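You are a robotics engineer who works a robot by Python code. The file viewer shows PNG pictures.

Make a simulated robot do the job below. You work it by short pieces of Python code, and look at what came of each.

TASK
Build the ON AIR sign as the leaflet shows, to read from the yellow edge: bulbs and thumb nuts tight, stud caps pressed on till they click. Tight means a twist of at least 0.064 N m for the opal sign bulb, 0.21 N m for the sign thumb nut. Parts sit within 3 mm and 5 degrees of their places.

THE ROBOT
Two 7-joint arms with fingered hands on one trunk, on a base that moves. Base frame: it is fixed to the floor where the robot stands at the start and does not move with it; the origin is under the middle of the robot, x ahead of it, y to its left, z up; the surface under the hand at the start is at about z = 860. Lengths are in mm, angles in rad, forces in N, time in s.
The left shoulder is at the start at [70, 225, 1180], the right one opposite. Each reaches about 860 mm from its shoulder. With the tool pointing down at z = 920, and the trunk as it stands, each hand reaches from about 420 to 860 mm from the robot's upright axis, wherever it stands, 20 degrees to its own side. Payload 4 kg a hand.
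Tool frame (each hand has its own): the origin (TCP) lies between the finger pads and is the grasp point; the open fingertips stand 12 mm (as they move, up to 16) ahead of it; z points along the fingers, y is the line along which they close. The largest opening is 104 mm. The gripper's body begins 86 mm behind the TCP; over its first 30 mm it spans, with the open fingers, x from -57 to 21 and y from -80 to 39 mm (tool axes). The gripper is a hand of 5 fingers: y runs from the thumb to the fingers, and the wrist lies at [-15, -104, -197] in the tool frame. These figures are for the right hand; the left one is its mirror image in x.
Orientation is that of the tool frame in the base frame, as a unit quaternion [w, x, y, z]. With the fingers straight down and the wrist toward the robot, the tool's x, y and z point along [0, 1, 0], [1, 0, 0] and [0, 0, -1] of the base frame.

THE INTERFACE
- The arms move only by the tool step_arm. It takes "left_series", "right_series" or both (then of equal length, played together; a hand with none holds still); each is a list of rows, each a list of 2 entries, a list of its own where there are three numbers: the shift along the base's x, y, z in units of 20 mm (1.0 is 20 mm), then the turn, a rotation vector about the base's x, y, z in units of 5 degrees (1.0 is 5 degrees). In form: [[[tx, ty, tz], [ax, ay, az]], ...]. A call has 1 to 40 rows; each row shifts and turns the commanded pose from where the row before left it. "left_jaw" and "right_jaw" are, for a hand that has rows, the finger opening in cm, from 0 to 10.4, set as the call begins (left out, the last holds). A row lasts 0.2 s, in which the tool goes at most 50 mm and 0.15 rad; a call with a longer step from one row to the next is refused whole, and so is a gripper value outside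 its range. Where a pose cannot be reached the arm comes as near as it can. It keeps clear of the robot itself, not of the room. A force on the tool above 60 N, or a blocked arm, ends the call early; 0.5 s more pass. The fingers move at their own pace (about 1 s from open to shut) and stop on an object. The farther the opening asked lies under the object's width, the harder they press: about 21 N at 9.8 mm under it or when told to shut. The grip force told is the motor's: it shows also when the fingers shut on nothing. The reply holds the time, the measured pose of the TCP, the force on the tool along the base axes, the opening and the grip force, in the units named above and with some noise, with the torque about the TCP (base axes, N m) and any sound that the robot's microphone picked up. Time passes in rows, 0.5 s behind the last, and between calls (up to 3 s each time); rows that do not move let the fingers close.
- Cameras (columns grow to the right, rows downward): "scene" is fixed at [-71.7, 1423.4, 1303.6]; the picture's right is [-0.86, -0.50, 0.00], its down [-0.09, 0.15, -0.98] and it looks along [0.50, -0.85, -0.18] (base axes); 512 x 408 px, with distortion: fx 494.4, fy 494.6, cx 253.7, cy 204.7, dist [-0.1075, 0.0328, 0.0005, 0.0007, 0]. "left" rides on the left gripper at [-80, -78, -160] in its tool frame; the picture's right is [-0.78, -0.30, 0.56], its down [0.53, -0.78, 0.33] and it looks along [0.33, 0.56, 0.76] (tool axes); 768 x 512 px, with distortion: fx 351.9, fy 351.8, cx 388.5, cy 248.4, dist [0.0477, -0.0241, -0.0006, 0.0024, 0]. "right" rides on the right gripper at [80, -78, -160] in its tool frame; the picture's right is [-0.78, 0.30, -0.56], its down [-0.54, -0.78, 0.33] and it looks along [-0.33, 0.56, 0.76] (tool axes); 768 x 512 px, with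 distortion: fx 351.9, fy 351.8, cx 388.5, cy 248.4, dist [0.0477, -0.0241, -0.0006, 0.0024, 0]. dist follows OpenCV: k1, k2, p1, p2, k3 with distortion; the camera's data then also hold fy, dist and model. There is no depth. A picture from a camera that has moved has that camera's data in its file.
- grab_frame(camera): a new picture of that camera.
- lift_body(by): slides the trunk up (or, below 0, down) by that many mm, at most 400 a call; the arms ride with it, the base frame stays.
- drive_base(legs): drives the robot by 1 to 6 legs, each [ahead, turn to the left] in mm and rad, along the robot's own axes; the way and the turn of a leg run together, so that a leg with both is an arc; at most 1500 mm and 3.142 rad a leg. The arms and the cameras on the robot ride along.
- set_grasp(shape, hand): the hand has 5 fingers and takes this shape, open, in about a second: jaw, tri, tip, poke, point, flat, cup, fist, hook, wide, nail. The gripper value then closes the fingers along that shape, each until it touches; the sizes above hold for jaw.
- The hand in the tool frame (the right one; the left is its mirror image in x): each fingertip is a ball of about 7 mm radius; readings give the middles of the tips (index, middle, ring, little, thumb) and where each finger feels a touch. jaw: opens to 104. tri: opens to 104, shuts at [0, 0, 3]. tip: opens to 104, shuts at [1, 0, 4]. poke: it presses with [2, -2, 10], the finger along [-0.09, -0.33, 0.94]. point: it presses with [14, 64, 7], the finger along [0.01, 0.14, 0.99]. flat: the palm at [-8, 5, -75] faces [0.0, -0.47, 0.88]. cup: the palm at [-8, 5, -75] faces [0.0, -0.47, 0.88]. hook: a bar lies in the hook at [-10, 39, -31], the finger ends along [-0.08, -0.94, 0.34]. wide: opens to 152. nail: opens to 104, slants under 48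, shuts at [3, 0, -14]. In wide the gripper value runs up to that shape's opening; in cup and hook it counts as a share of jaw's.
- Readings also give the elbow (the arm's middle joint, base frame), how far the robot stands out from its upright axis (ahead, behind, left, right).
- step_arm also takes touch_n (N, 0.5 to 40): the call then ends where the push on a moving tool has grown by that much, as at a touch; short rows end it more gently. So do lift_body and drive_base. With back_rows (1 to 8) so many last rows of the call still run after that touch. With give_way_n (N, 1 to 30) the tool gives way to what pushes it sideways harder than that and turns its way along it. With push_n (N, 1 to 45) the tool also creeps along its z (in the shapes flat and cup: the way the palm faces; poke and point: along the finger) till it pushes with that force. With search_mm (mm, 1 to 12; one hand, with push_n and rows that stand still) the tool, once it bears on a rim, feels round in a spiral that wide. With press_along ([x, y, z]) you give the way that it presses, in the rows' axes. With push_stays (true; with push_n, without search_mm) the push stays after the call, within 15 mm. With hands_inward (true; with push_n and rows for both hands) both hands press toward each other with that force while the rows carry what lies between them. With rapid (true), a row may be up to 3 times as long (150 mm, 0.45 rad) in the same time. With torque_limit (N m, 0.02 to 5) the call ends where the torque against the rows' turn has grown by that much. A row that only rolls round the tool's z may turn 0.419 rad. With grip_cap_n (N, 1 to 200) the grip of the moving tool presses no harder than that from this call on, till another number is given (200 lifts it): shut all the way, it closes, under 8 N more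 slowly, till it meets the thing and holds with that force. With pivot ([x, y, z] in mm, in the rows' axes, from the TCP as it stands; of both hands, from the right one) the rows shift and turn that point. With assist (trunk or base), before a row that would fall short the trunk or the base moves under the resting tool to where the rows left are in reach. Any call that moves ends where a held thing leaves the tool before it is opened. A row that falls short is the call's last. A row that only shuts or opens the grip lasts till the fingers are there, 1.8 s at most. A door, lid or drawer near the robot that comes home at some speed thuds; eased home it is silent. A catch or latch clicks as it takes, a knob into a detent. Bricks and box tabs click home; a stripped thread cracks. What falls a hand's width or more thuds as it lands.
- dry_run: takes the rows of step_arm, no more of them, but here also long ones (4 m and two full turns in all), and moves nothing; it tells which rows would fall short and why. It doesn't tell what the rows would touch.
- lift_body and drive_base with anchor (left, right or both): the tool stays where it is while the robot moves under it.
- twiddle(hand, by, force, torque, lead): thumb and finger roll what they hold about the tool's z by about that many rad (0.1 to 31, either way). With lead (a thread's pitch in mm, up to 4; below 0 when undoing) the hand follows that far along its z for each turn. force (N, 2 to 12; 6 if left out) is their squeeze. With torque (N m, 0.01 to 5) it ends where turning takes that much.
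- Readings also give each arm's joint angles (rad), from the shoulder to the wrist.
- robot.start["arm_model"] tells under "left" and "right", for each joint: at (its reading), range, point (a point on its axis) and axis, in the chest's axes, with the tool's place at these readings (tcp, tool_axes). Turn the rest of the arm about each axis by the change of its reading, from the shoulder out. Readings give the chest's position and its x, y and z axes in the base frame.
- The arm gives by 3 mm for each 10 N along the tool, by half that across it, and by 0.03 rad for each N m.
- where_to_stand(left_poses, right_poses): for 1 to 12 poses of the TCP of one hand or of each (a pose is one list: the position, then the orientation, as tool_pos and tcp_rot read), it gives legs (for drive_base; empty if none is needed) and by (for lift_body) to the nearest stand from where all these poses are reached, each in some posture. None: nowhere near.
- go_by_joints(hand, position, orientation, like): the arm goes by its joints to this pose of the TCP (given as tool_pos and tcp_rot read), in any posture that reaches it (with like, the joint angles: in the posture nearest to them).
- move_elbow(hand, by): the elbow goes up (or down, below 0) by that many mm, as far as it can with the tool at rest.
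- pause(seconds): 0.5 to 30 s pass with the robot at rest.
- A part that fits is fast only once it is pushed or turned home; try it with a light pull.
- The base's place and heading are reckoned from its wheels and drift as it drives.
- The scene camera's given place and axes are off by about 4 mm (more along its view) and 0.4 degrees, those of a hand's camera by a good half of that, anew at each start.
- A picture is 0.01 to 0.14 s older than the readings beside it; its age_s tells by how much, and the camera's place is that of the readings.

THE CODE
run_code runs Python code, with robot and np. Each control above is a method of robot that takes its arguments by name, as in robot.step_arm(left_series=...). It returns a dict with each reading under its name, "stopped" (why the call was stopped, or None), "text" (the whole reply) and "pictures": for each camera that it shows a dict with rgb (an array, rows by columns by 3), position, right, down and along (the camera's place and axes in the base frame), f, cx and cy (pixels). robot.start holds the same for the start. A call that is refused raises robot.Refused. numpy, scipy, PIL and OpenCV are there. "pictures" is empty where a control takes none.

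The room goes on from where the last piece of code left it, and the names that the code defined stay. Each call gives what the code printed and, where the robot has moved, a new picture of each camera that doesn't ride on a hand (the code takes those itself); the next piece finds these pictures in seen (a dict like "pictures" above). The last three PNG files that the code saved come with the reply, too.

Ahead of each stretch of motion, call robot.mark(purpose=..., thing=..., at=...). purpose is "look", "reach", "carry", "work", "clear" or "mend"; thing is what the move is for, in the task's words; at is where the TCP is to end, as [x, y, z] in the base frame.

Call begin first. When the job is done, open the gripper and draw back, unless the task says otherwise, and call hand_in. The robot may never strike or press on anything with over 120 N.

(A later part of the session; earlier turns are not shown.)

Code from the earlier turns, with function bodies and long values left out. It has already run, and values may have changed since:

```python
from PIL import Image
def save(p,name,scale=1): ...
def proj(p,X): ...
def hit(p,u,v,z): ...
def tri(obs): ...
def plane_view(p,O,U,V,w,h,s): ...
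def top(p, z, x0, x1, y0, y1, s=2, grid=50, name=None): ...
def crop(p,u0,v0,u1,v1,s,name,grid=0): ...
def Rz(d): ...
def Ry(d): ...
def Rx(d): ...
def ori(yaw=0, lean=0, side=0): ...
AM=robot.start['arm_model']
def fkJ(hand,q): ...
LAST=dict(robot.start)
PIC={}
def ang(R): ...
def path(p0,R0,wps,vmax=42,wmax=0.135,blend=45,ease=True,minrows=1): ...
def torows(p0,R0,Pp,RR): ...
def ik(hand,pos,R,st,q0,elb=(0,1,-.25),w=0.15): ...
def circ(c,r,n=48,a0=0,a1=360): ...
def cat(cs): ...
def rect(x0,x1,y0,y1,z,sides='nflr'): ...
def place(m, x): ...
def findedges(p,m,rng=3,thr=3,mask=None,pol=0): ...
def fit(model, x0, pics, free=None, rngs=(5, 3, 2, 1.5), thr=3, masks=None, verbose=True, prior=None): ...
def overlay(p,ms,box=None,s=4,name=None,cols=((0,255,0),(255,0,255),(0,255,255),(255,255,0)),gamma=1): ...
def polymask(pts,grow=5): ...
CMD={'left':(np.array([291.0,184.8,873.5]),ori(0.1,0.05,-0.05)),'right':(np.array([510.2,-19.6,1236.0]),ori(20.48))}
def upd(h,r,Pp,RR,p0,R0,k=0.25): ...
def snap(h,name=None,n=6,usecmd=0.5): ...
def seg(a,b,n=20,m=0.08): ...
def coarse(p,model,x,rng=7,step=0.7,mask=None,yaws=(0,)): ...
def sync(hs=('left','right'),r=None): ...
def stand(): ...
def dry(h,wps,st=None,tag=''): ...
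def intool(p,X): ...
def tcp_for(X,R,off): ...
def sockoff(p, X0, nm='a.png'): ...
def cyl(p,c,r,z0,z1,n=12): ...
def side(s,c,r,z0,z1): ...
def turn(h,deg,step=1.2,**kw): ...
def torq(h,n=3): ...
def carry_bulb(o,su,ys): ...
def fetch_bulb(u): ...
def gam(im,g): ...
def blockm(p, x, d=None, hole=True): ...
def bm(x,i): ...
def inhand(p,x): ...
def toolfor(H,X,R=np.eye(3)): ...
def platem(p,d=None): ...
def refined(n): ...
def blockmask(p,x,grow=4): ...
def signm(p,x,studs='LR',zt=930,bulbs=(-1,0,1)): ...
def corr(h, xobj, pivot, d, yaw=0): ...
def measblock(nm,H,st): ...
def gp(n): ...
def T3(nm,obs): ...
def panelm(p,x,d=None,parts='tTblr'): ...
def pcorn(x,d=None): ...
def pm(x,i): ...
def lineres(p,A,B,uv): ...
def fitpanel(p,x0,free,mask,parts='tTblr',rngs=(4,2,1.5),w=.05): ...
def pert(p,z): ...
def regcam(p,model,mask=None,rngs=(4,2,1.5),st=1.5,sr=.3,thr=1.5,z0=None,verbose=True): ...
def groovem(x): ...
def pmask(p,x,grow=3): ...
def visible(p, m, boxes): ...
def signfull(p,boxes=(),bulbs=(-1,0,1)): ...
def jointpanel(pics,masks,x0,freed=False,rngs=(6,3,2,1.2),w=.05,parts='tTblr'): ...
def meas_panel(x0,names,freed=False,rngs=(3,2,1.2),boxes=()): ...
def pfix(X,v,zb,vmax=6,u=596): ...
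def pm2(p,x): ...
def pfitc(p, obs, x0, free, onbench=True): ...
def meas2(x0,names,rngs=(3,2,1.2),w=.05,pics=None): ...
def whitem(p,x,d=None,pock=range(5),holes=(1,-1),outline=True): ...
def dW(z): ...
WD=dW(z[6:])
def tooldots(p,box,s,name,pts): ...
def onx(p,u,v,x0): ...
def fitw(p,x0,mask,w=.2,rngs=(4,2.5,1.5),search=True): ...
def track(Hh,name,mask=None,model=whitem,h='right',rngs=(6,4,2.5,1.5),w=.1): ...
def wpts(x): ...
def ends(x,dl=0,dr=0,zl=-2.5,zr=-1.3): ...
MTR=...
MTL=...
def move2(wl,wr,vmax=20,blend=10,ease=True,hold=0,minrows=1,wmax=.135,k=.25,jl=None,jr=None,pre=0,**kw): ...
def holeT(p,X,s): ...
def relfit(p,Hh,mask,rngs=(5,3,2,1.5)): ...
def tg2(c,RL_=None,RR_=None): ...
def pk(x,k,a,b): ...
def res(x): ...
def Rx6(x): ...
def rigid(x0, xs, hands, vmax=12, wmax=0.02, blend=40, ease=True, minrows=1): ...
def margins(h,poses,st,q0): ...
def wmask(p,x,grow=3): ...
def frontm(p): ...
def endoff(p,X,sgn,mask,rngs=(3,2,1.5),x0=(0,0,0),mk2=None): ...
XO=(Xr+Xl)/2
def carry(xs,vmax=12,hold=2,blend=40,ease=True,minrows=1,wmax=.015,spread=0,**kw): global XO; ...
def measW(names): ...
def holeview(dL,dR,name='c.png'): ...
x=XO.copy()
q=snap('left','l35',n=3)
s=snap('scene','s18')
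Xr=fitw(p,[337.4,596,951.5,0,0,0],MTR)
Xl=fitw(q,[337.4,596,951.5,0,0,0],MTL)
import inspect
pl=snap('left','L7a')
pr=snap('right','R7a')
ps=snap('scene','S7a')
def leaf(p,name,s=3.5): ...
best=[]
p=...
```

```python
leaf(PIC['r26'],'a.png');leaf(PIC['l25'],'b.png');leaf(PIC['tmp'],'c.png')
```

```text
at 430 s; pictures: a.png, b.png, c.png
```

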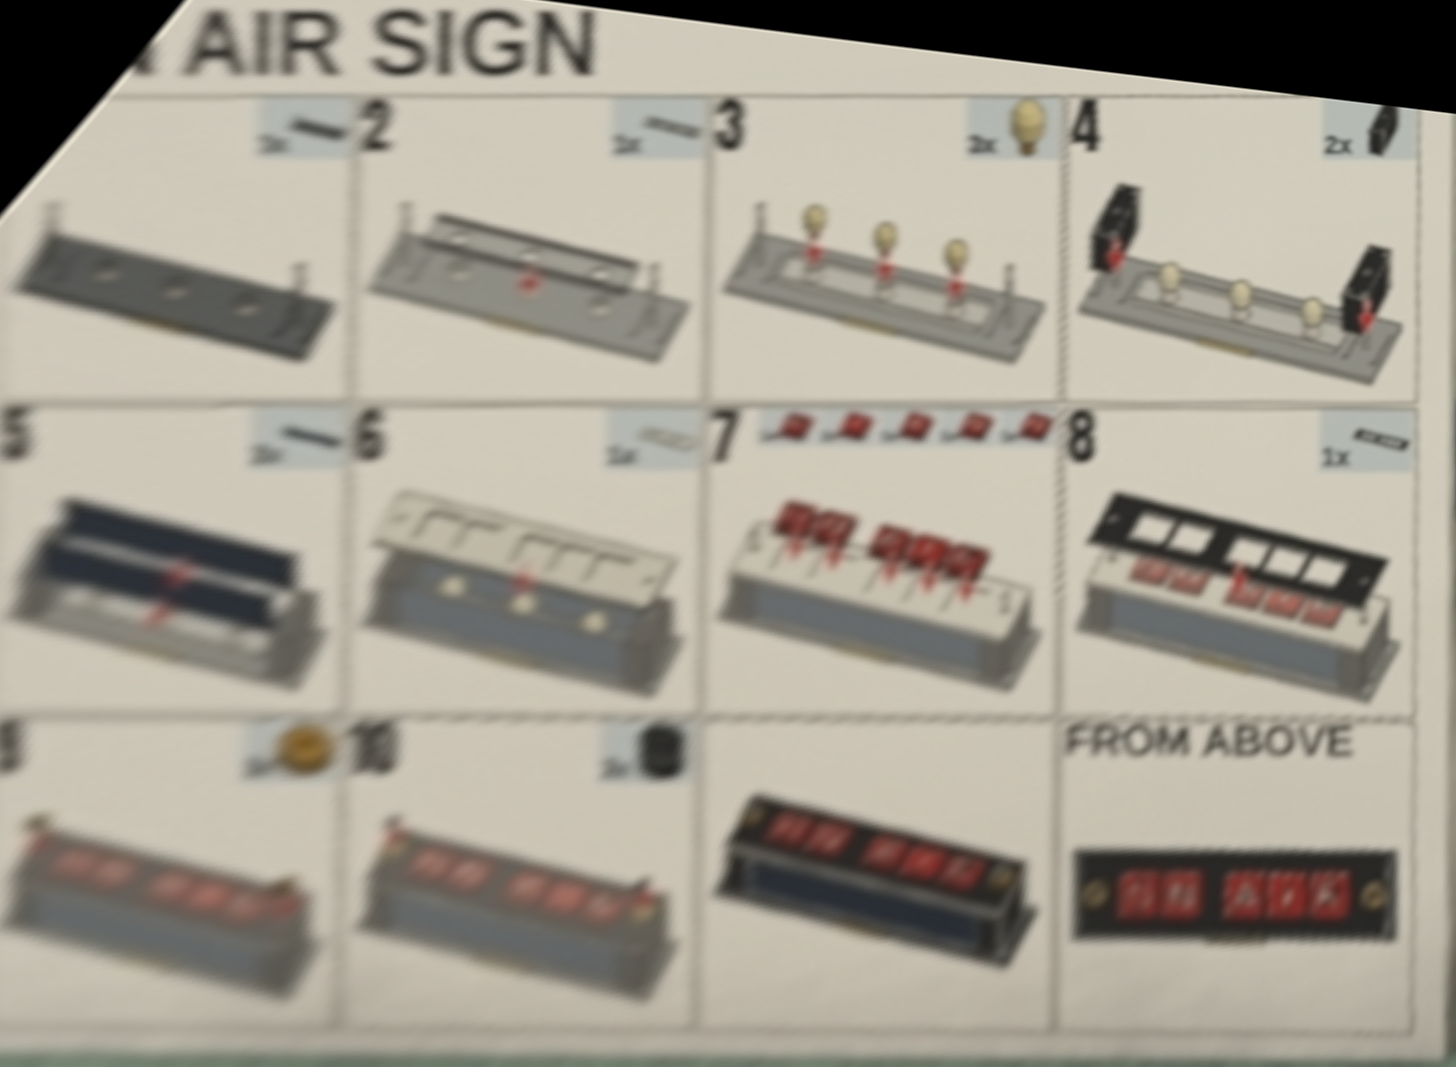

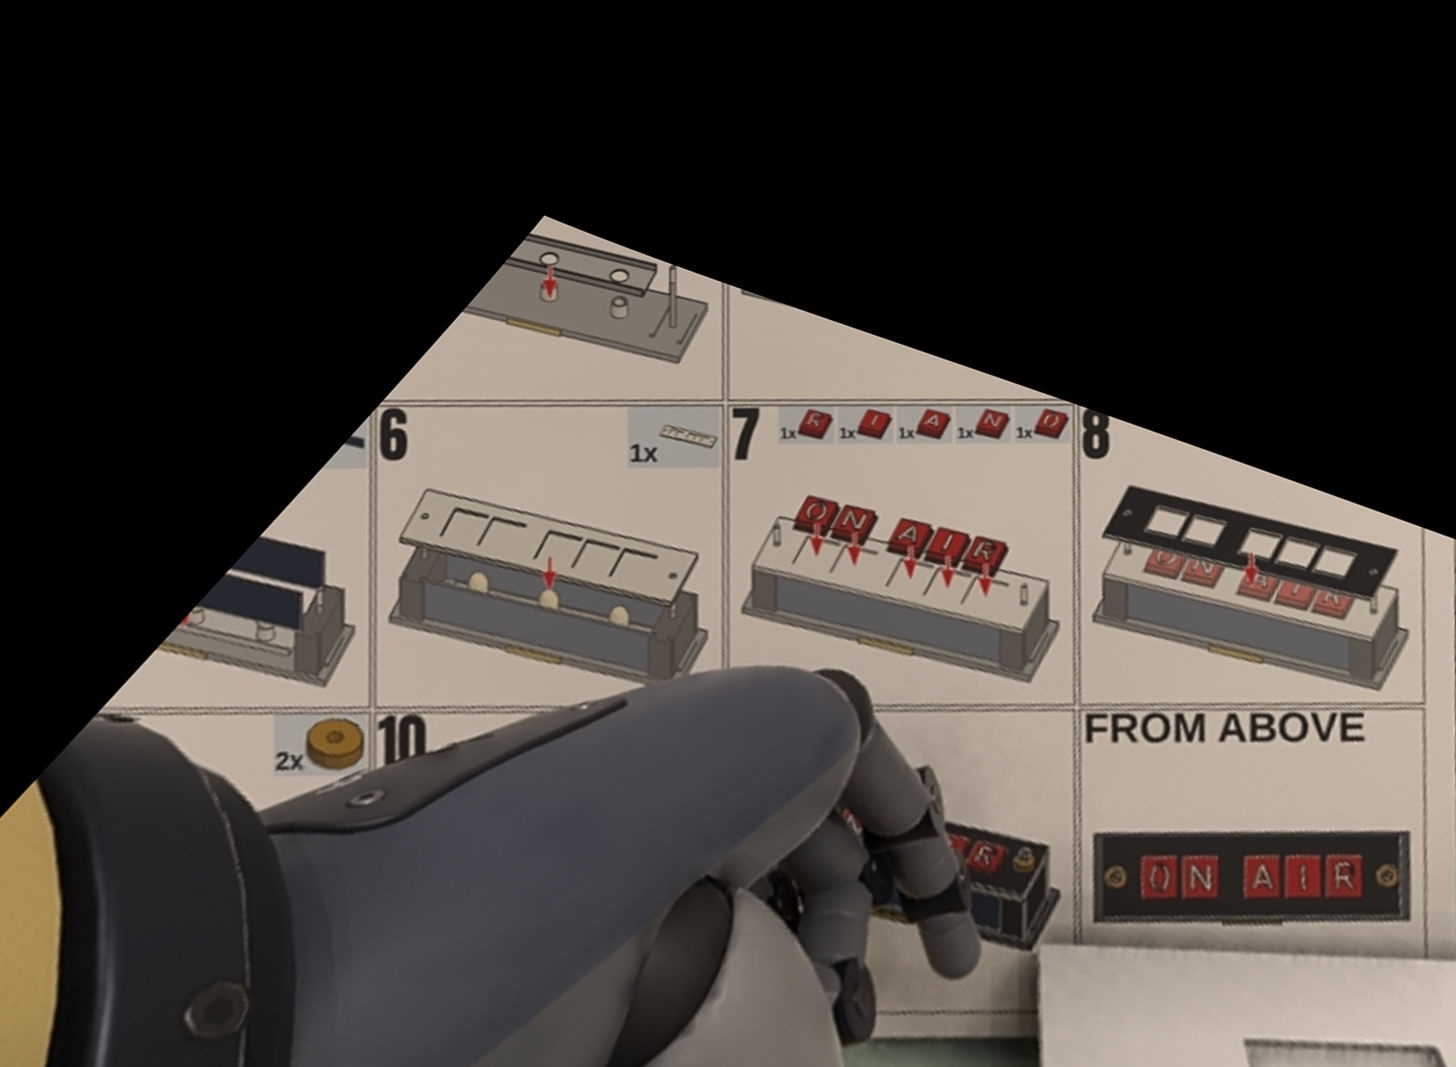

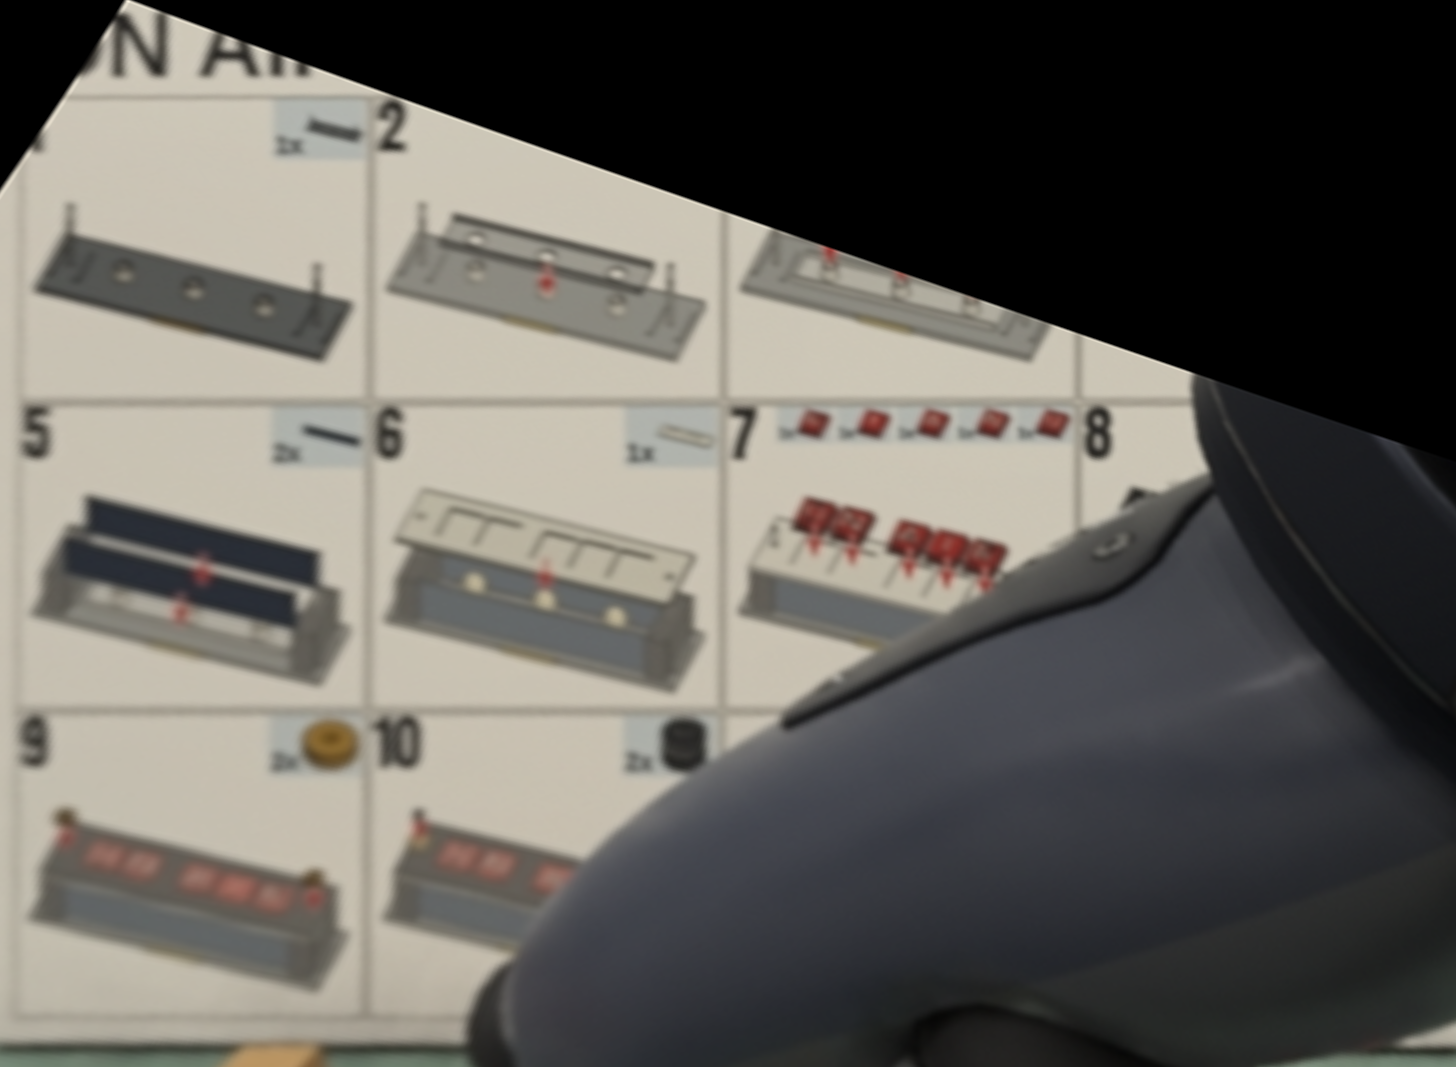

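```python
LET={'O':(379,270),'I':(454.7,429.6),'A':(310,-28),'R':(527,-100),'N':(622,-90)}
def redfrac(p,c,z=873,r=18):
    X=np.array([[c[0]+a,c[1]+b,z] for a in np.linspace(-r,r,7) for b in np.linspace(-r,r,7)])
    uv=proj(p,X); 
    if not np.isfinite(uv).all(): return 0
    H,W_=p['rgb'].shape[:2]
    if uv[:,0].min()<3 or uv[:,1].min()<3 or uv[:,0].max()>W_-4 or uv[:,1].max()>H-4: return 0
    c_=p['rgb'][uv[:,1].round().astype(int),uv[:,0].round().astype(int)].astype(float)
    return np.mean((c_[:,0]>1.6*c_[:,1])&(c_[:,0]>70))
for n,c in LET.items():
    print(n,[(k,round(np.linalg.norm(np.r_[c,873]-p['position']))) for k,p in PIC.items() if k[0] not in 'sS' and redfrac(p,c)>0.55])
```

```text
O [('l0', 521), ('l1', 360), ('l8', 545), ('l9', 781), ('r1', 523)]
I [('l0', 532), ('l5', 357), ('l6', 295), ('l8', 474), ('l9', 687), ('r1', 540), ('tmp', 321), ('r14', 399), ('r15', 368), ('r16', 301), ('r45', 302), ('l25', 248), ('l26', 208), ('l27', 220)]
A [('r2', 262), ('r3', 188), ('r4', 188), ('r5', 234)]
R [('r0', 548), ('l8', 875)]
N [('r0', 574), ('l8', 899), ('r50', 783), ('r51', 458), ('r52', 455), ('r56', 682), ('R7a', 682)]
at 430 s; pictures: none, as the robot has not moved
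```

```python
a=top(PIC['r4'],873,260,360,-80,30,s=7,grid=10); b=top(PIC['l26'],873,405,505,375,485,s=7,grid=10)
Image.fromarray(np.hstack([a,b])).save('a.png')
a=top(PIC['r51'],873,470,780,-200,60,s=3,grid=20); b=top(PIC['r0'],873,470,780,-200,60,s=3,grid=20)
Image.fromarray(np.hstack([a,b])).save('b.png')
def around(p,X,w=70,s=5):
    u,v=proj(p,np.array(X,float))[0]; u=int(u);v=int(v); return crop(p,u-w,v-w,u+w,v+w,s,None,20)
Image.fromarray(np.hstack([around(PIC['r4'],(310,-28,868),w=90,s=4),around(PIC['l26'],(455,430,868),w=90,s=4)])).save('c.png')
```

```text
at 430 s; pictures: a.png, b.png, c.png
```

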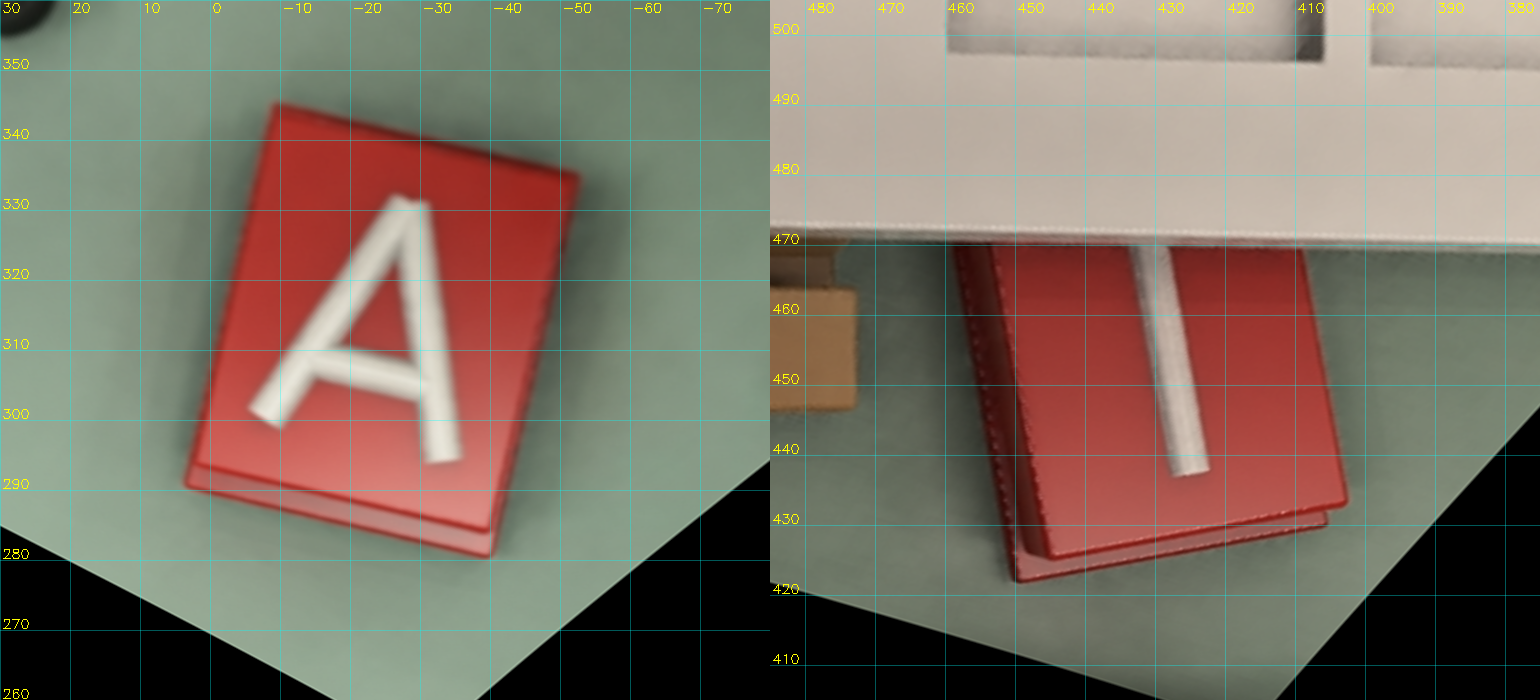

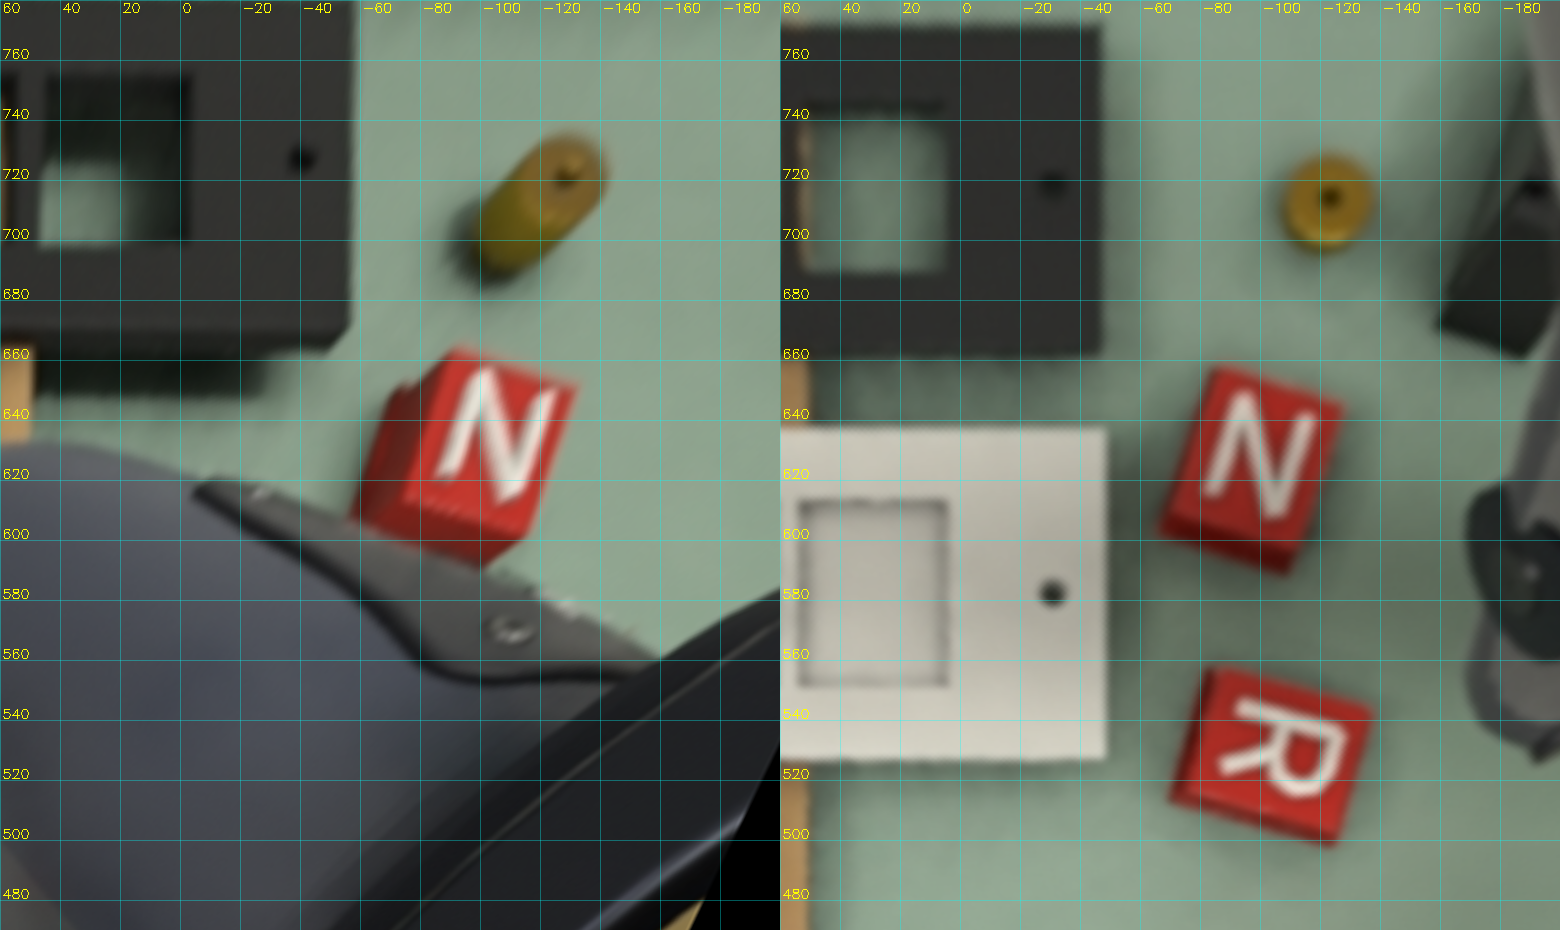

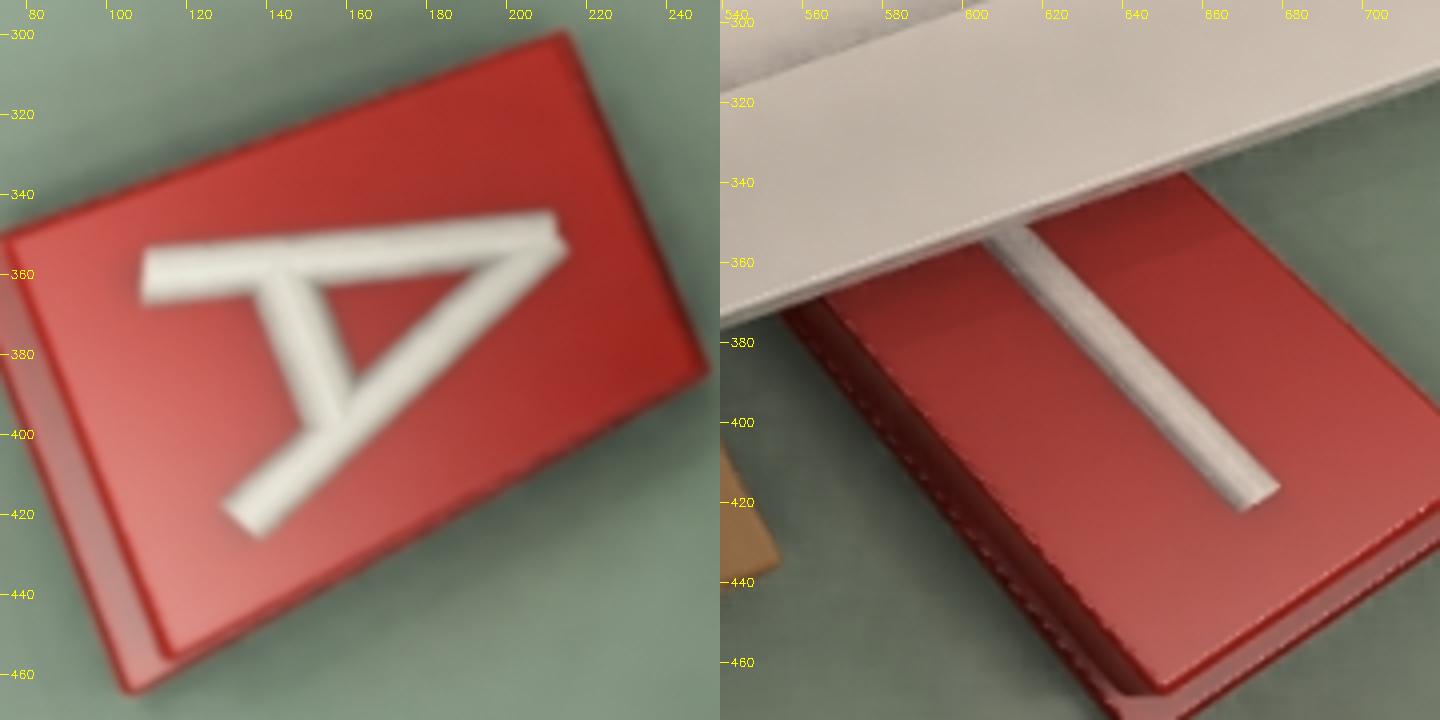

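```python
POCK={'O':721.9,'N':666.1,'A':582.4,'I':526.7,'R':470.8}
def chk(h,c,yaw,pk,yaw2,lean=0,side=0,tag=''):
    R1=ori(yaw,lean,side);R2=ori(yaw2,lean,side)
    dry(h,[((CMD[h][0][0],CMD[h][0][1],1020),None),((c[0],c[1],1020 if h=='left' else 950),R1),((c[0],c[1],875),R1),((c[0],c[1],1000),R1),((339,POCK[pk],1000),R2),((339,POCK[pk],962),R2)],tag=tag+pk+' %d>%d l%d s%d'%(yaw,yaw2,lean,side))
chk('left',LET['O'],0,'O',0);chk('left',LET['I'],12,'I',0)
chk('right',LET['O'],0,'A',0);chk('right',LET['I'],12,'I',0)
chk('right',LET['A'],-12,'A',0)
chk('right',LET['R'],-15,'R',90);chk('right',LET['R'],-105,'R',0)
chk('right',LET['N'],-17,'N',0);chk('right',LET['N'],-17,'N',0,0,8);chk('right',LET['N'],73,'N',90)
print(LAST['left_joint angles'],LAST['right_joint angles'],AM['right']['range'])
```

```text
O 0>0 l0 s0 left left: row 2, 3, 4, 5 (row 2: the arm would meet the other arm; short by 66.0 mm and 0.052 rad; another posture of the arm reaches the last pose
I 12>0 l0 s0 left left: row 3 (row 3: the arm would meet the other arm; short by 9.0 mm and 0.0 rad; another posture of the arm reaches the last pose
A 0>0 l0 s0 right every row is in reach
I 12>0 l0 s0 right every row is in reach
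A -12>0 l0 s0 right right: row 2, 3, 4, 5 (row 2: joint 4 at its end ; short by 302.0 mm and 0.209 rad; another posture of the arm reaches the last pose
R -15>90 l0 s0 right every row is in reach
R -105>0 l0 s0 right every row is in reach
N -17>0 l0 s0 right right: row 5, 6 (row 5: the arm would meet the robot's body; short by 39.0 mm and 0.017 rad; no clear posture reaches the last pose from here; it does with the tool turned by [0.244, -0.087, 0.0] rad about the base axes
N -17>0 l0 s8 right right: row 5, 6 (row 5: the arm would meet the robot's body; short by 9.0 mm and 0.0 rad; no clear posture reaches the last pose from here; it does with the base 100.0 mm ahead and 0.0 to the left; it does with the tool turned by [0.244, 0.105, 0.035] rad abou
N 73>90 l0 s0 right right: row 2, 3, 4, 5, 6 (row 2: joint 7 at its end ; short by 210.0 mm and 0.489 rad; another posture of the arm reaches the last pose
[1.192, 0.806, -0.962, 0.951, 1.806, -1.216, -0.41] [1.695, 0.435, -1.796, 2.206, -2.213, 1.682, -0.817] [[-1.15192, 2.96706], [-0.40143, 2.56563], [-2.56563, 2.56563], [0.03491, 2.51327], [-2.86234, 2.86234], [-2.00713, 2.00713], [-3.00197, 3.00197]]
at 430 s; pictures: scene
```

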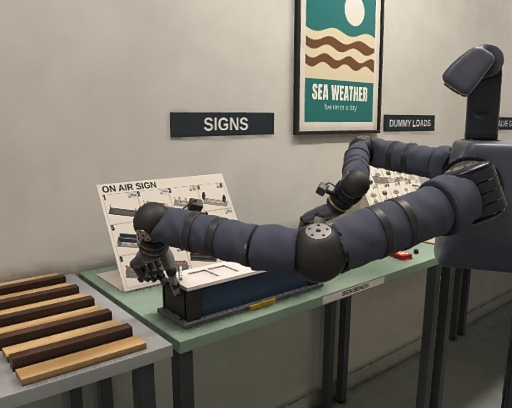

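```python
s0=stand()
for dz in (60,100,140):
  for side in (0,15,25):
    st=(s0[0],s0[1],s0[2],s0[3]+dz)
    R1=ori(-12,0,side);R2=ori(0,0,side)
    dry('right',[((341,360,1000+dz),CMD['right'][1]),((420,150,1000),R1),((310,-28,940),R1),((310,-28,875),R1),((310,-28,940),R1),((400,200,1000),R1),((339,582,1000),R2),((339,582,962),R2)],st=st,tag='A dz%d s%d'%(dz,side))
for side in (12,16,20):
    chk('right',LET['N'],-17,'N',0,0,side)
print(LAST['trunk travel left (down, up)'],LAST['stands out'])
```

```text
A dz60 s0 right right: row 3, 4, 5, 6 (row 3: joint 4 at its end ; short by 180.0 mm and 0.0 rad; another posture of the arm reaches the last pose
A dz60 s15 right right: row 3, 4, 5, 6 (row 3: joint 4 at its end ; short by 215.0 mm and 0.0 rad; another posture of the arm reaches the last pose
A dz60 s25 right right: row 2, 3, 4, 5, 6 (row 2: joint 4 at its end ; short by 113.0 mm and 0.175 rad; another posture of the arm reaches the last pose
A dz100 s0 right right: row 3, 4, 5, 6 (row 3: joint 4 at its end ; short by 162.0 mm and 0.0 rad; another posture of the arm reaches the last pose
A dz100 s15 right right: row 3, 4, 5, 6 (row 3: joint 4 at its end ; short by 195.0 mm and 0.0 rad; another posture of the arm reaches the last pose
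A dz100 s25 right right: row 2, 3, 4, 5, 6 (row 2: joint 4 at its end ; short by 111.0 mm and 0.157 rad; another posture of the arm reaches the last pose
A dz140 s0 right right: row 3, 4, 5, 6 (row 3: joint 4 at its end ; short by 121.0 mm and 0.0 rad; another posture of the arm reaches the last pose
A dz140 s15 right right: row 3, 4, 5, 6 (row 3: joint 4, 5 at its end ; short by 164.0 mm and 0.0 rad; another posture of the arm reaches the last pose
A dz140 s25 right right: row 2, 6, 7, 8 (row 2: joint 5 at its end ; short by 10.0 mm and 0.017 rad; another posture of the arm reaches the last pose
N -17>0 l0 s12 right every row is in reach
N -17>0 l0 s16 right every row is in reach
N -17>0 l0 s20 right every row is in reach
[-665.0, 275.0] [726.0, 270.0, 529.0, 411.0]
at 430 s; pictures: scene
```

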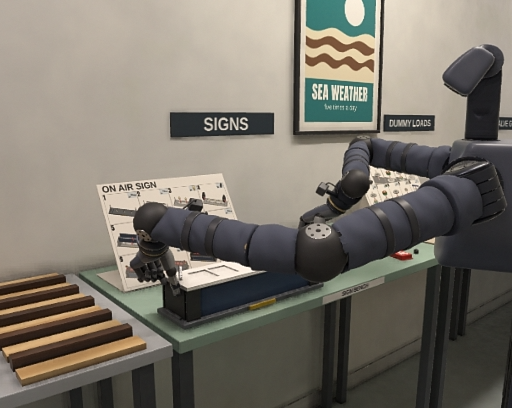

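```python
lo,hi=np.array(AM['right']['range']).T
qR=np.array(LAST['right_joint angles']); qL=np.array(LAST['left_joint angles'])
def bestm(h,P_,R_,st,q0):
    l_,h_=np.array(AM[h]['range']).T; best=None
    for e in [(0,1,-1),(0,1,-.25),(0,1,.3),(-.6,1,.0),(0,1,1.0)]:
        q_,err,pts=ik(h,P_,R_,st,q0,elb=e,w=0.3); m=np.minimum(q_-l_,h_-q_); sc=m.min()-err
        if best is None or sc>best[0]: best=(sc,err,m,np.linalg.norm(pts[5]-pts[1]),e,q_)
    return best
for dz in (0,50,100,150):
  for side in (0,15,25,35):
    st=(s0[0],s0[1],s0[2],s0[3]+dz)
    b=bestm('right',(312,-26,875),ori(-12,0,side),st,qR); b2=bestm('right',(312,-26,905),ori(-12,0,side),st,qR)
    print(dz,side,round(b[1],1),np.round(b[2],2),round(b[3]),b[4],'| +30:',round(b2[1],1),round(b2[2].min(),2))
print(robot.where_to_stand.__doc__)
```

```text
0 0 50.7 [1.53 0.46 0.59 0.   0.38 1.02 1.24] 237 (0, 1, -0.25) | +30: 58.5 0.0
0 15 29.7 [1.81 0.31 0.58 0.   0.   1.52 1.62] 237 (-0.6, 1, 0.0) | +30: 39.0 0.0
0 25 11.9 [1.65 0.19 0.43 0.   0.   1.64 1.56] 237 (-0.6, 1, 0.0) | +30: 22.0 0.0
0 35 0.0 [1.58 0.11 0.35 0.04 0.   1.79 1.56] 247 (-0.6, 1, 0.0) | +30: 3.7 0.0
50 0 27.7 [1.04 0.3  0.01 0.   0.   0.88 1.17] 237 (-0.6, 1, 0.0) | +30: 43.1 0.0
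50 15 7.0 [1.24 0.16 0.12 0.   0.   1.26 1.24] 237 (-0.6, 1, 0.0) | +30: 21.7 0.0
50 25 0.0 [1.32 0.12 0.14 0.05 0.   1.51 1.33] 251 (-0.6, 1, 0.0) | +30: 3.7 0.0
50 35 0.0 [1.37 0.11 0.13 0.14 0.   1.78 1.41] 278 (-0.6, 1, 0.0) | +30: 0.0 0.0
100 0 29.8 [1.17 0.49 0.   0.05 0.   0.92 1.38] 251 (-0.6, 1, 0.0) | +30: 20.3 0.0
100 15 14.9 [1.14 0.13 0.   0.1  0.   1.31 1.16] 267 (0, 1, -1) | +30: 0.0 0.01
100 25 7.1 [1.1  0.   0.   0.18 0.19 1.5  0.96] 288 (-0.6, 1, 0.0) | +30: 0.0 0.0
100 35 6.7 [1.13 0.   0.   0.27 0.5  1.73 0.75] 315 (-0.6, 1, 0.0) | +30: 0.0 0.05
150 0 16.6 [0.49 0.28 1.93 0.19 0.   0.94 0.  ] 291 (0, 1, 1.0) | +30: 37.2 0.0
150 15 45.1 [1.28 0.41 0.   0.24 0.   1.44 1.4 ] 306 (-0.6, 1, 0.0) | +30: 27.1 0.0
150 25 43.6 [1.29 0.34 0.   0.3  0.   1.65 1.42] 321 (-0.6, 1, 0.0) | +30: 23.3 0.0
150 35 47.2 [1.32 0.32 0.   0.36 0.   1.85 1.48] 339 (-0.6, 1, 0.0) | +30: 18.8 0.0
None
at 430 s; pictures: none, as the robot has not moved
```

```python
_,_,ptsR,_=fkJ('right',qR); print('shoulder in chest',np.round(ptsR[1],1))
SHR=ptsR[1].copy()
def wr(h,P_,R_): return np.array(P_,float)+R_@np.array([-15 if h=='right' else 15,-104,-197.])
def mg(h,P_,R_,ST):
    # ST: n x 4 ; margin in mm
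    w=wr(h,P_,R_); th=np.radians(ST[:,2]); c,s=np.cos(th),np.sin(th); sg=1 if h=='right' else -1
    d=w[None]-ST[:,[0,1,3]]; x=c*d[:,0]+s*d[:,1]-SHR[0]; y=sg*(-s*d[:,0]+c*d[:,1])-SHR[1]; z=d[:,2]-SHR[2]
    D=np.sqrt(x*x+y*y+z*z); H=np.hypot(x,y); a=np.degrees(np.arctan2(y,x))
    return np.minimum.reduce([628-D,H-225,(45.5-a)*8])
G=np.array([(v,u,hd,1168.) for v in range(-260,-59,10) for u in range(100,381,10) for hd in range(0,56,4)],float)
def alt(opts): return np.max([np.min([mg(h,P_,R_,G) for h,P_,R_ in o],0) for o in opts],0)
r_,l_='right','left'
T={'A':alt([[(r_,(312,-26,875),ori(-12,0,s)),(r_,(339,582,965),ori(0,0,s))] for s in (0,10,20)]),
'N':alt([[(r_,(625,-92,875),ori(-17,0,s)),(r_,(339,666,965),ori(0,0,s))] for s in (0,10,20)]),
'R':alt([[(r_,(527,-105,875),ori(-105)),(r_,(339,471,965),ori(0))],[(r_,(527,-105,875),ori(-15)),(r_,(339,471,965),ori(90))]]),
'O':alt([[(l_,(379,270,875),ori(0,0,s)),(l_,(339,722,965),ori(0,0,s))] for s in (0,-10)]),
'nut2':alt([[(r_,(713,-122,872),ori(y))] for y in (-30,0,30)]),
'nut1':alt([[(l_,(490,339,872),ori(y))] for y in (-30,0,30)]),
'cap1':alt([[(r_,(362,33,872),ori(y))] for y in (-40,0,30)]),
'cap2':alt([[(r_,(316,-117,872),ori(y))] for y in (-40,0,30)]),
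'drag':alt([[(r_,(715,154,882),ori(0,10))]]),
'faceL':alt([[(l_,(500,363,876),ori(0,1,-20)),(l_,(339,805,985),ori(0,1,-20))]]),
'faceR':alt([[(r_,(500,-54,876),ori(0,1,14)),(r_,(339,387,985),ori(0,1,14))]]),
'studs':alt([[(l_,(339,781,975),ori(0)),(r_,(339,411,975),ori(30))]])}
M=np.min(list(T.values()),0); o=np.argsort(-M)[:12]
for i in o: print(G[i],round(M[i]),{k:round(v[i]) for k,v in T.items()})
i=np.argmin(np.abs(G[:,0]+90)+np.abs(G[:,1]-210)+np.abs(G[:,2]-28));print('now',G[i],{k:round(v[i]) for k,v in T.items()})
# single-leg reachable stands
def leg(st,d,a):
    th=np.radians(st[2]);a_=np.radians(a); k=d*(np.sinc(a_/2/np.pi)); return (st[0]+k*np.cos(th+a_/2),st[1]+k*np.sin(th+a_/2),st[2]+a,st[3])
LG=[(d,a) for d in range(-220,21,10) for a in range(-30,31,2)]
G0=G; G=np.array([leg(s0,d,a) for d,a in LG])
Tdef=True
```

```text
shoulder in chest [  69.8 -225.     0.1]
[-130.  250.   24. 1168.] 5 {'A': 5, 'N': 14, 'R': 187, 'O': 5, 'nut2': 10, 'nut1': 60, 'cap1': 50, 'cap2': 104, 'drag': 60, 'faceL': 65, 'faceR': 101, 'studs': 126}
[-150.  230.   28. 1168.] 4 {'A': 5, 'N': 50, 'R': 175, 'O': 5, 'nut2': 4, 'nut1': 30, 'cap1': 54, 'cap2': 103, 'drag': 51, 'faceL': 27, 'faceR': 113, 'studs': 84}
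[-140.  240.   24. 1168.] 2 {'A': 6, 'N': 19, 'R': 173, 'O': 18, 'nut2': 2, 'nut1': 53, 'cap1': 56, 'cap2': 103, 'drag': 49, 'faceL': 54, 'faceR': 115, 'studs': 112}
[-140.  250.   24. 1168.] 0 {'A': 12, 'N': 22, 'R': 178, 'O': 9, 'nut2': 0, 'nut1': 51, 'cap1': 59, 'cap2': 110, 'drag': 50, 'faceL': 55, 'faceR': 107, 'studs': 118}
[-140.  230.   24. 1168.] 0 {'A': 0, 'N': 16, 'R': 166, 'O': 27, 'nut2': 5, 'nut1': 55, 'cap1': 52, 'cap2': 96, 'drag': 48, 'faceL': 47, 'faceR': 123, 'studs': 106}
[-160.  210.   28. 1168.] -1 {'A': 1, 'N': 41, 'R': 154, 'O': 25, 'nut2': -1, 'nut1': 23, 'cap1': 58, 'cap2': 95, 'drag': 39, 'faceL': 6, 'faceR': 135, 'studs': 64}
[-150.  220.   28. 1168.] -1 {'A': -1, 'N': 47, 'R': 168, 'O': 14, 'nut2': 6, 'nut1': 32, 'cap1': 51, 'cap2': 95, 'drag': 50, 'faceL': 20, 'faceR': 121, 'studs': 78}
[-130.  240.   24. 1168.] -2 {'A': -2, 'N': 11, 'R': 180, 'O': 14, 'nut2': 12, 'nut1': 62, 'cap1': 46, 'cap2': 96, 'drag': 59, 'faceL': 61, 'faceR': 109, 'studs': 120}
[-120.  250.   24. 1168.] -2 {'A': -2, 'N': 7, 'R': 194, 'O': 1, 'nut2': 19, 'nut1': 63, 'cap1': 41, 'cap2': 98, 'drag': 70, 'faceL': 74, 'faceR': 95, 'studs': 126}
[-140.  230.   28. 1168.] -2 {'A': -2, 'N': 42, 'R': 182, 'O': 2, 'nut2': 14, 'nut1': 40, 'cap1': 45, 'cap2': 96, 'drag': 61, 'faceL': 34, 'faceR': 107, 'studs': 92}
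[-140.  260.   24. 1168.] -2 {'A': 19, 'N': 25, 'R': 174, 'O': 0, 'nut2': -2, 'nut1': 48, 'cap1': 63, 'cap2': 118, 'drag': 51, 'faceL': 54, 'faceR': 100, 'studs': 125}
[-150.  220.   24. 1168.] -3 {'A': 2, 'N': 20, 'R': 152, 'O': 39, 'nut2': -3, 'nut1': 47, 'cap1': 59, 'cap2': 95, 'drag': 37, 'faceL': 33, 'faceR': 137, 'studs': 92}
now [ -90.  210.   28. 1168.] {'A': -52, 'N': -2, 'R': 146, 'O': 7, 'nut2': 66, 'nut1': 76, 'cap1': -9, 'cap2': 50, 'drag': 106, 'faceL': 53, 'faceR': 96, 'studs': 114}
at 430 s; pictures: none, as the robot has not moved
```

```python
for side in (-25,-10,0,10,25):
    b=bestm('right',(312,-26,875),ori(78,0,side),s0,qR); print('A78',side,round(b[1],1),np.round(b[2],2),round(b[3]),b[4],np.round(b[5],2))
for side in (-20,0,20):
    dry('right',[((341,360,1000),None),((440,100,1000),ori(20,0,side)),((380,-40,960),ori(60,0,side)),((312,-26,930),ori(78,0,side)),((312,-26,875),None)],tag='A78 s%d'%side)
for side in (0,10,20):
    dry('right',[((341,360,1000),None),((420,150,1000),ori(-50,0,side)),((312,-26,930),ori(-102,0,side)),((312,-26,875),None)],tag='A-102 s%d'%side)
```

```text
A78 -25 0.0 [2.03 0.32 0.77 0.02 0.08 1.99 0.  ] 241 (0, 1, -0.25) [ 0.88  2.24 -1.8   2.5  -2.78  0.02 -3.  ]
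A78 -10 0.0 [1.46 0.35 1.23 0.13 0.24 1.78 0.21] 275 (0, 1, 0.3) [ 0.31  2.22 -1.33  2.38 -2.62 -0.22 -2.79]
A78 0 0.0 [1.09 0.29 1.48 0.23 0.35 1.57 0.3 ] 304 (0, 1, 1.0) [-0.06  2.27 -1.09  2.28 -2.51 -0.44 -2.7 ]
A78 10 0.0 [1.04 0.33 1.56 0.35 0.04 1.44 0.74] 335 (0, 1, 1.0) [-0.11  2.23 -1.    2.17 -2.82 -0.57 -2.27]
A78 25 0.0 [0.79 0.36 1.74 0.53 0.   1.18 0.97] 384 (0, 1, 1.0) [-0.36  2.21 -0.82  1.99 -2.86 -0.83 -2.04]
A78 s-20 right right: row 3, 4, 5 (row 3: joint 4 at its end ; short by 127.0 mm and 0.559 rad; another posture of the arm reaches the last pose
A78 s0 right right: row 3, 4, 5 (row 3: joint 7 at its end ; short by 68.0 mm and 0.297 rad; another posture of the arm reaches the last pose
A78 s20 right right: row 3, 4, 5 (row 3: joint 7 at its end ; short by 89.0 mm and 0.401 rad; another posture of the arm reaches the last pose
A-102 s0 right every row is in reach
A-102 s10 right right: row 3, 4 (row 3: joint 4, 6 at its end ; short by 95.0 mm and 0.384 rad; the last pose is in reach with the trunk moved by 50.0 mm
A-102 s20 right right: row 3, 4 (row 3: joint 4 at its end ; short by 185.0 mm and 0.75 rad; the last pose is in reach with the trunk moved by 50.0 mm
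at 430 s; pictures: scene
```

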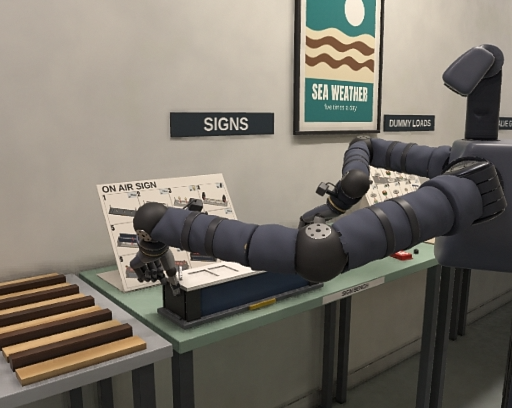

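```python
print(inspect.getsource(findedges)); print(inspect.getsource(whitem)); print(WD)
LD=np.array([53.,43.,15.,59.,47.,3.])   # top length, top width, height, flange length, flange width, flange height
def Rof(x): return Rz(x[3])@Ry(x[4])@Rx(x[5])
def letedges(D,n=14):
    a,b,H,A,B,hf=D; out=[]
    for nm,(l,w,z) in dict(top=(a,b,H),ft=(A,B,hf),fb=(A,B,0),base=(a,b,hf)).items():
        for sd,(p0,p1) in dict(n=((-l/2,-w/2),(-l/2,w/2)),f=((l/2,-w/2),(l/2,w/2)),l=((-l/2,w/2),(l/2,w/2)),r=((-l/2,-w/2),(l/2,-w/2))).items():
            out.append((nm,sd,seg((*p0,z),(*p1,z),n,0.06)))
    return out
def boxhit(P_,C,lo_,hi_):
    d=C[None]-P_; d=np.where(np.abs(d)<1e-9,1e-9,d); t0=(lo_-P_)/d; t1=(hi_-P_)/d
    tn=np.minimum(t0,t1).max(1); tf=np.maximum(t0,t1).min(1); return (tf>np.maximum(tn,0)+1e-4)&(tn<1)
def letsel(p,x,D,kinds=('top','ft','fb'),margin=0.7):
    a,b,H,A,B,hf=D; C=Rof(x).T@(p['position']-np.array(x[:3])); sel=[]
    for nm,sd,(P_,T_) in letedges(D):
        facing={'n':C[0]<-A/2,'f':C[0]>A/2,'l':C[1]>B/2,'r':C[1]<-B/2}[sd]
        ok=np.full(len(P_),nm in kinds)
        if nm=='fb' and not facing: ok[:]=False
        if nm=='ft' and facing and 'ftf' not in kinds: ok[:]=False
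        if nm in('ft','fb'): ok&=~boxhit(P_,C,np.array([-a/2-margin,-b/2-margin,hf+.01]),np.array([a/2+margin,b/2+margin,H]))
        if nm=='base' and not {'n':C[0]<-a/2,'f':C[0]>a/2,'l':C[1]>b/2,'r':C[1]<-b/2}[sd]: ok[:]=False
        sel.append(ok)
    return np.concatenate(sel)
def letm(x,D,sel):
    m=cat([e[2] for e in letedges(D)]); return place((m[0][sel],m[1][sel]),x)
ks=['r2','r3','r4','r5']; xa=np.array([314,-24,860.5,-12.5,0,0])
ims=[]
for k in ks:
    p=PIC[k]; u,v=proj(p,np.array([314,-24,868.]))[0].astype(int)
    ims.append(overlay(p,[letm(xa,LD,letsel(p,xa,LD,('top','ft','fb','ftf','base')))],[u-95,v-95,u+95,v+95],4))
Image.fromarray(np.vstack([np.hstack(ims[:2]),np.hstack(ims[2:])])).save('a.png')
```

```text
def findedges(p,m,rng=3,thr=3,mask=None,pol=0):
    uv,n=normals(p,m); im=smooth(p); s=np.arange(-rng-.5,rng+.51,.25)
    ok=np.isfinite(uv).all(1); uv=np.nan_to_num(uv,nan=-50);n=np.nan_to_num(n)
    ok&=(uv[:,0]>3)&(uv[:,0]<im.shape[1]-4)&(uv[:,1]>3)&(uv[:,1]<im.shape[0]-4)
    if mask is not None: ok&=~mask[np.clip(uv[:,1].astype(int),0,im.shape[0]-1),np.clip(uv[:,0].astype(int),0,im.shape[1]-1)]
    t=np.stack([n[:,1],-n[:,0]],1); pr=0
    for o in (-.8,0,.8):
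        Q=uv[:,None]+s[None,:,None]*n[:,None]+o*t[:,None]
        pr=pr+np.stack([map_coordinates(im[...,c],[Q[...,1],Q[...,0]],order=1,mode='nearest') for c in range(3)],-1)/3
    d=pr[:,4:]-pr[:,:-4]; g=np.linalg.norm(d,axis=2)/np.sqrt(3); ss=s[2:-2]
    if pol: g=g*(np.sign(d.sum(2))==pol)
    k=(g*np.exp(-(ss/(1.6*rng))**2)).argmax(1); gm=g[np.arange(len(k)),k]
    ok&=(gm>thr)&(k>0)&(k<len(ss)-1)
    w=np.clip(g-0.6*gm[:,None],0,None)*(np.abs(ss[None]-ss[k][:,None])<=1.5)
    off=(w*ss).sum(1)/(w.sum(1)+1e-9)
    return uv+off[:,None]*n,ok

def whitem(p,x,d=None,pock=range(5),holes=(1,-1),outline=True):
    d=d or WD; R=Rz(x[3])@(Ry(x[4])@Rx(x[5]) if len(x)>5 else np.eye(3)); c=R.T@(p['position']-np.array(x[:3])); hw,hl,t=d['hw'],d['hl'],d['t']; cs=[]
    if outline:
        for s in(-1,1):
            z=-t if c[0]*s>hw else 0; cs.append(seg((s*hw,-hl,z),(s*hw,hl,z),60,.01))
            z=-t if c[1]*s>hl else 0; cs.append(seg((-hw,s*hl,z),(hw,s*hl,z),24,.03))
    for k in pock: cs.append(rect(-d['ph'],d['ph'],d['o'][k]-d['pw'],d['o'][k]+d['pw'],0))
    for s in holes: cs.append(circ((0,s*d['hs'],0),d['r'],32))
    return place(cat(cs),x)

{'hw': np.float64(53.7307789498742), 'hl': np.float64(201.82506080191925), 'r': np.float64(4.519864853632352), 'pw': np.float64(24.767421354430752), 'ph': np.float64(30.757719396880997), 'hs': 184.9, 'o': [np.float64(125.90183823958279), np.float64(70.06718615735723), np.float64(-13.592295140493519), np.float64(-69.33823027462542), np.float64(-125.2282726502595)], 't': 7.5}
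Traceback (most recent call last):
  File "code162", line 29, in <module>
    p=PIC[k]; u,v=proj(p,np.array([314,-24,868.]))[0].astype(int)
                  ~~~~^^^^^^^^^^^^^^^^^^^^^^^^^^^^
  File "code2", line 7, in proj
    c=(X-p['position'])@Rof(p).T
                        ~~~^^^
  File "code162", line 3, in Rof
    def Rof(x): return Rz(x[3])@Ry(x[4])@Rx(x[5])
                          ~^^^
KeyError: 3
at 430 s; pictures: none, as the robot has not moved
```

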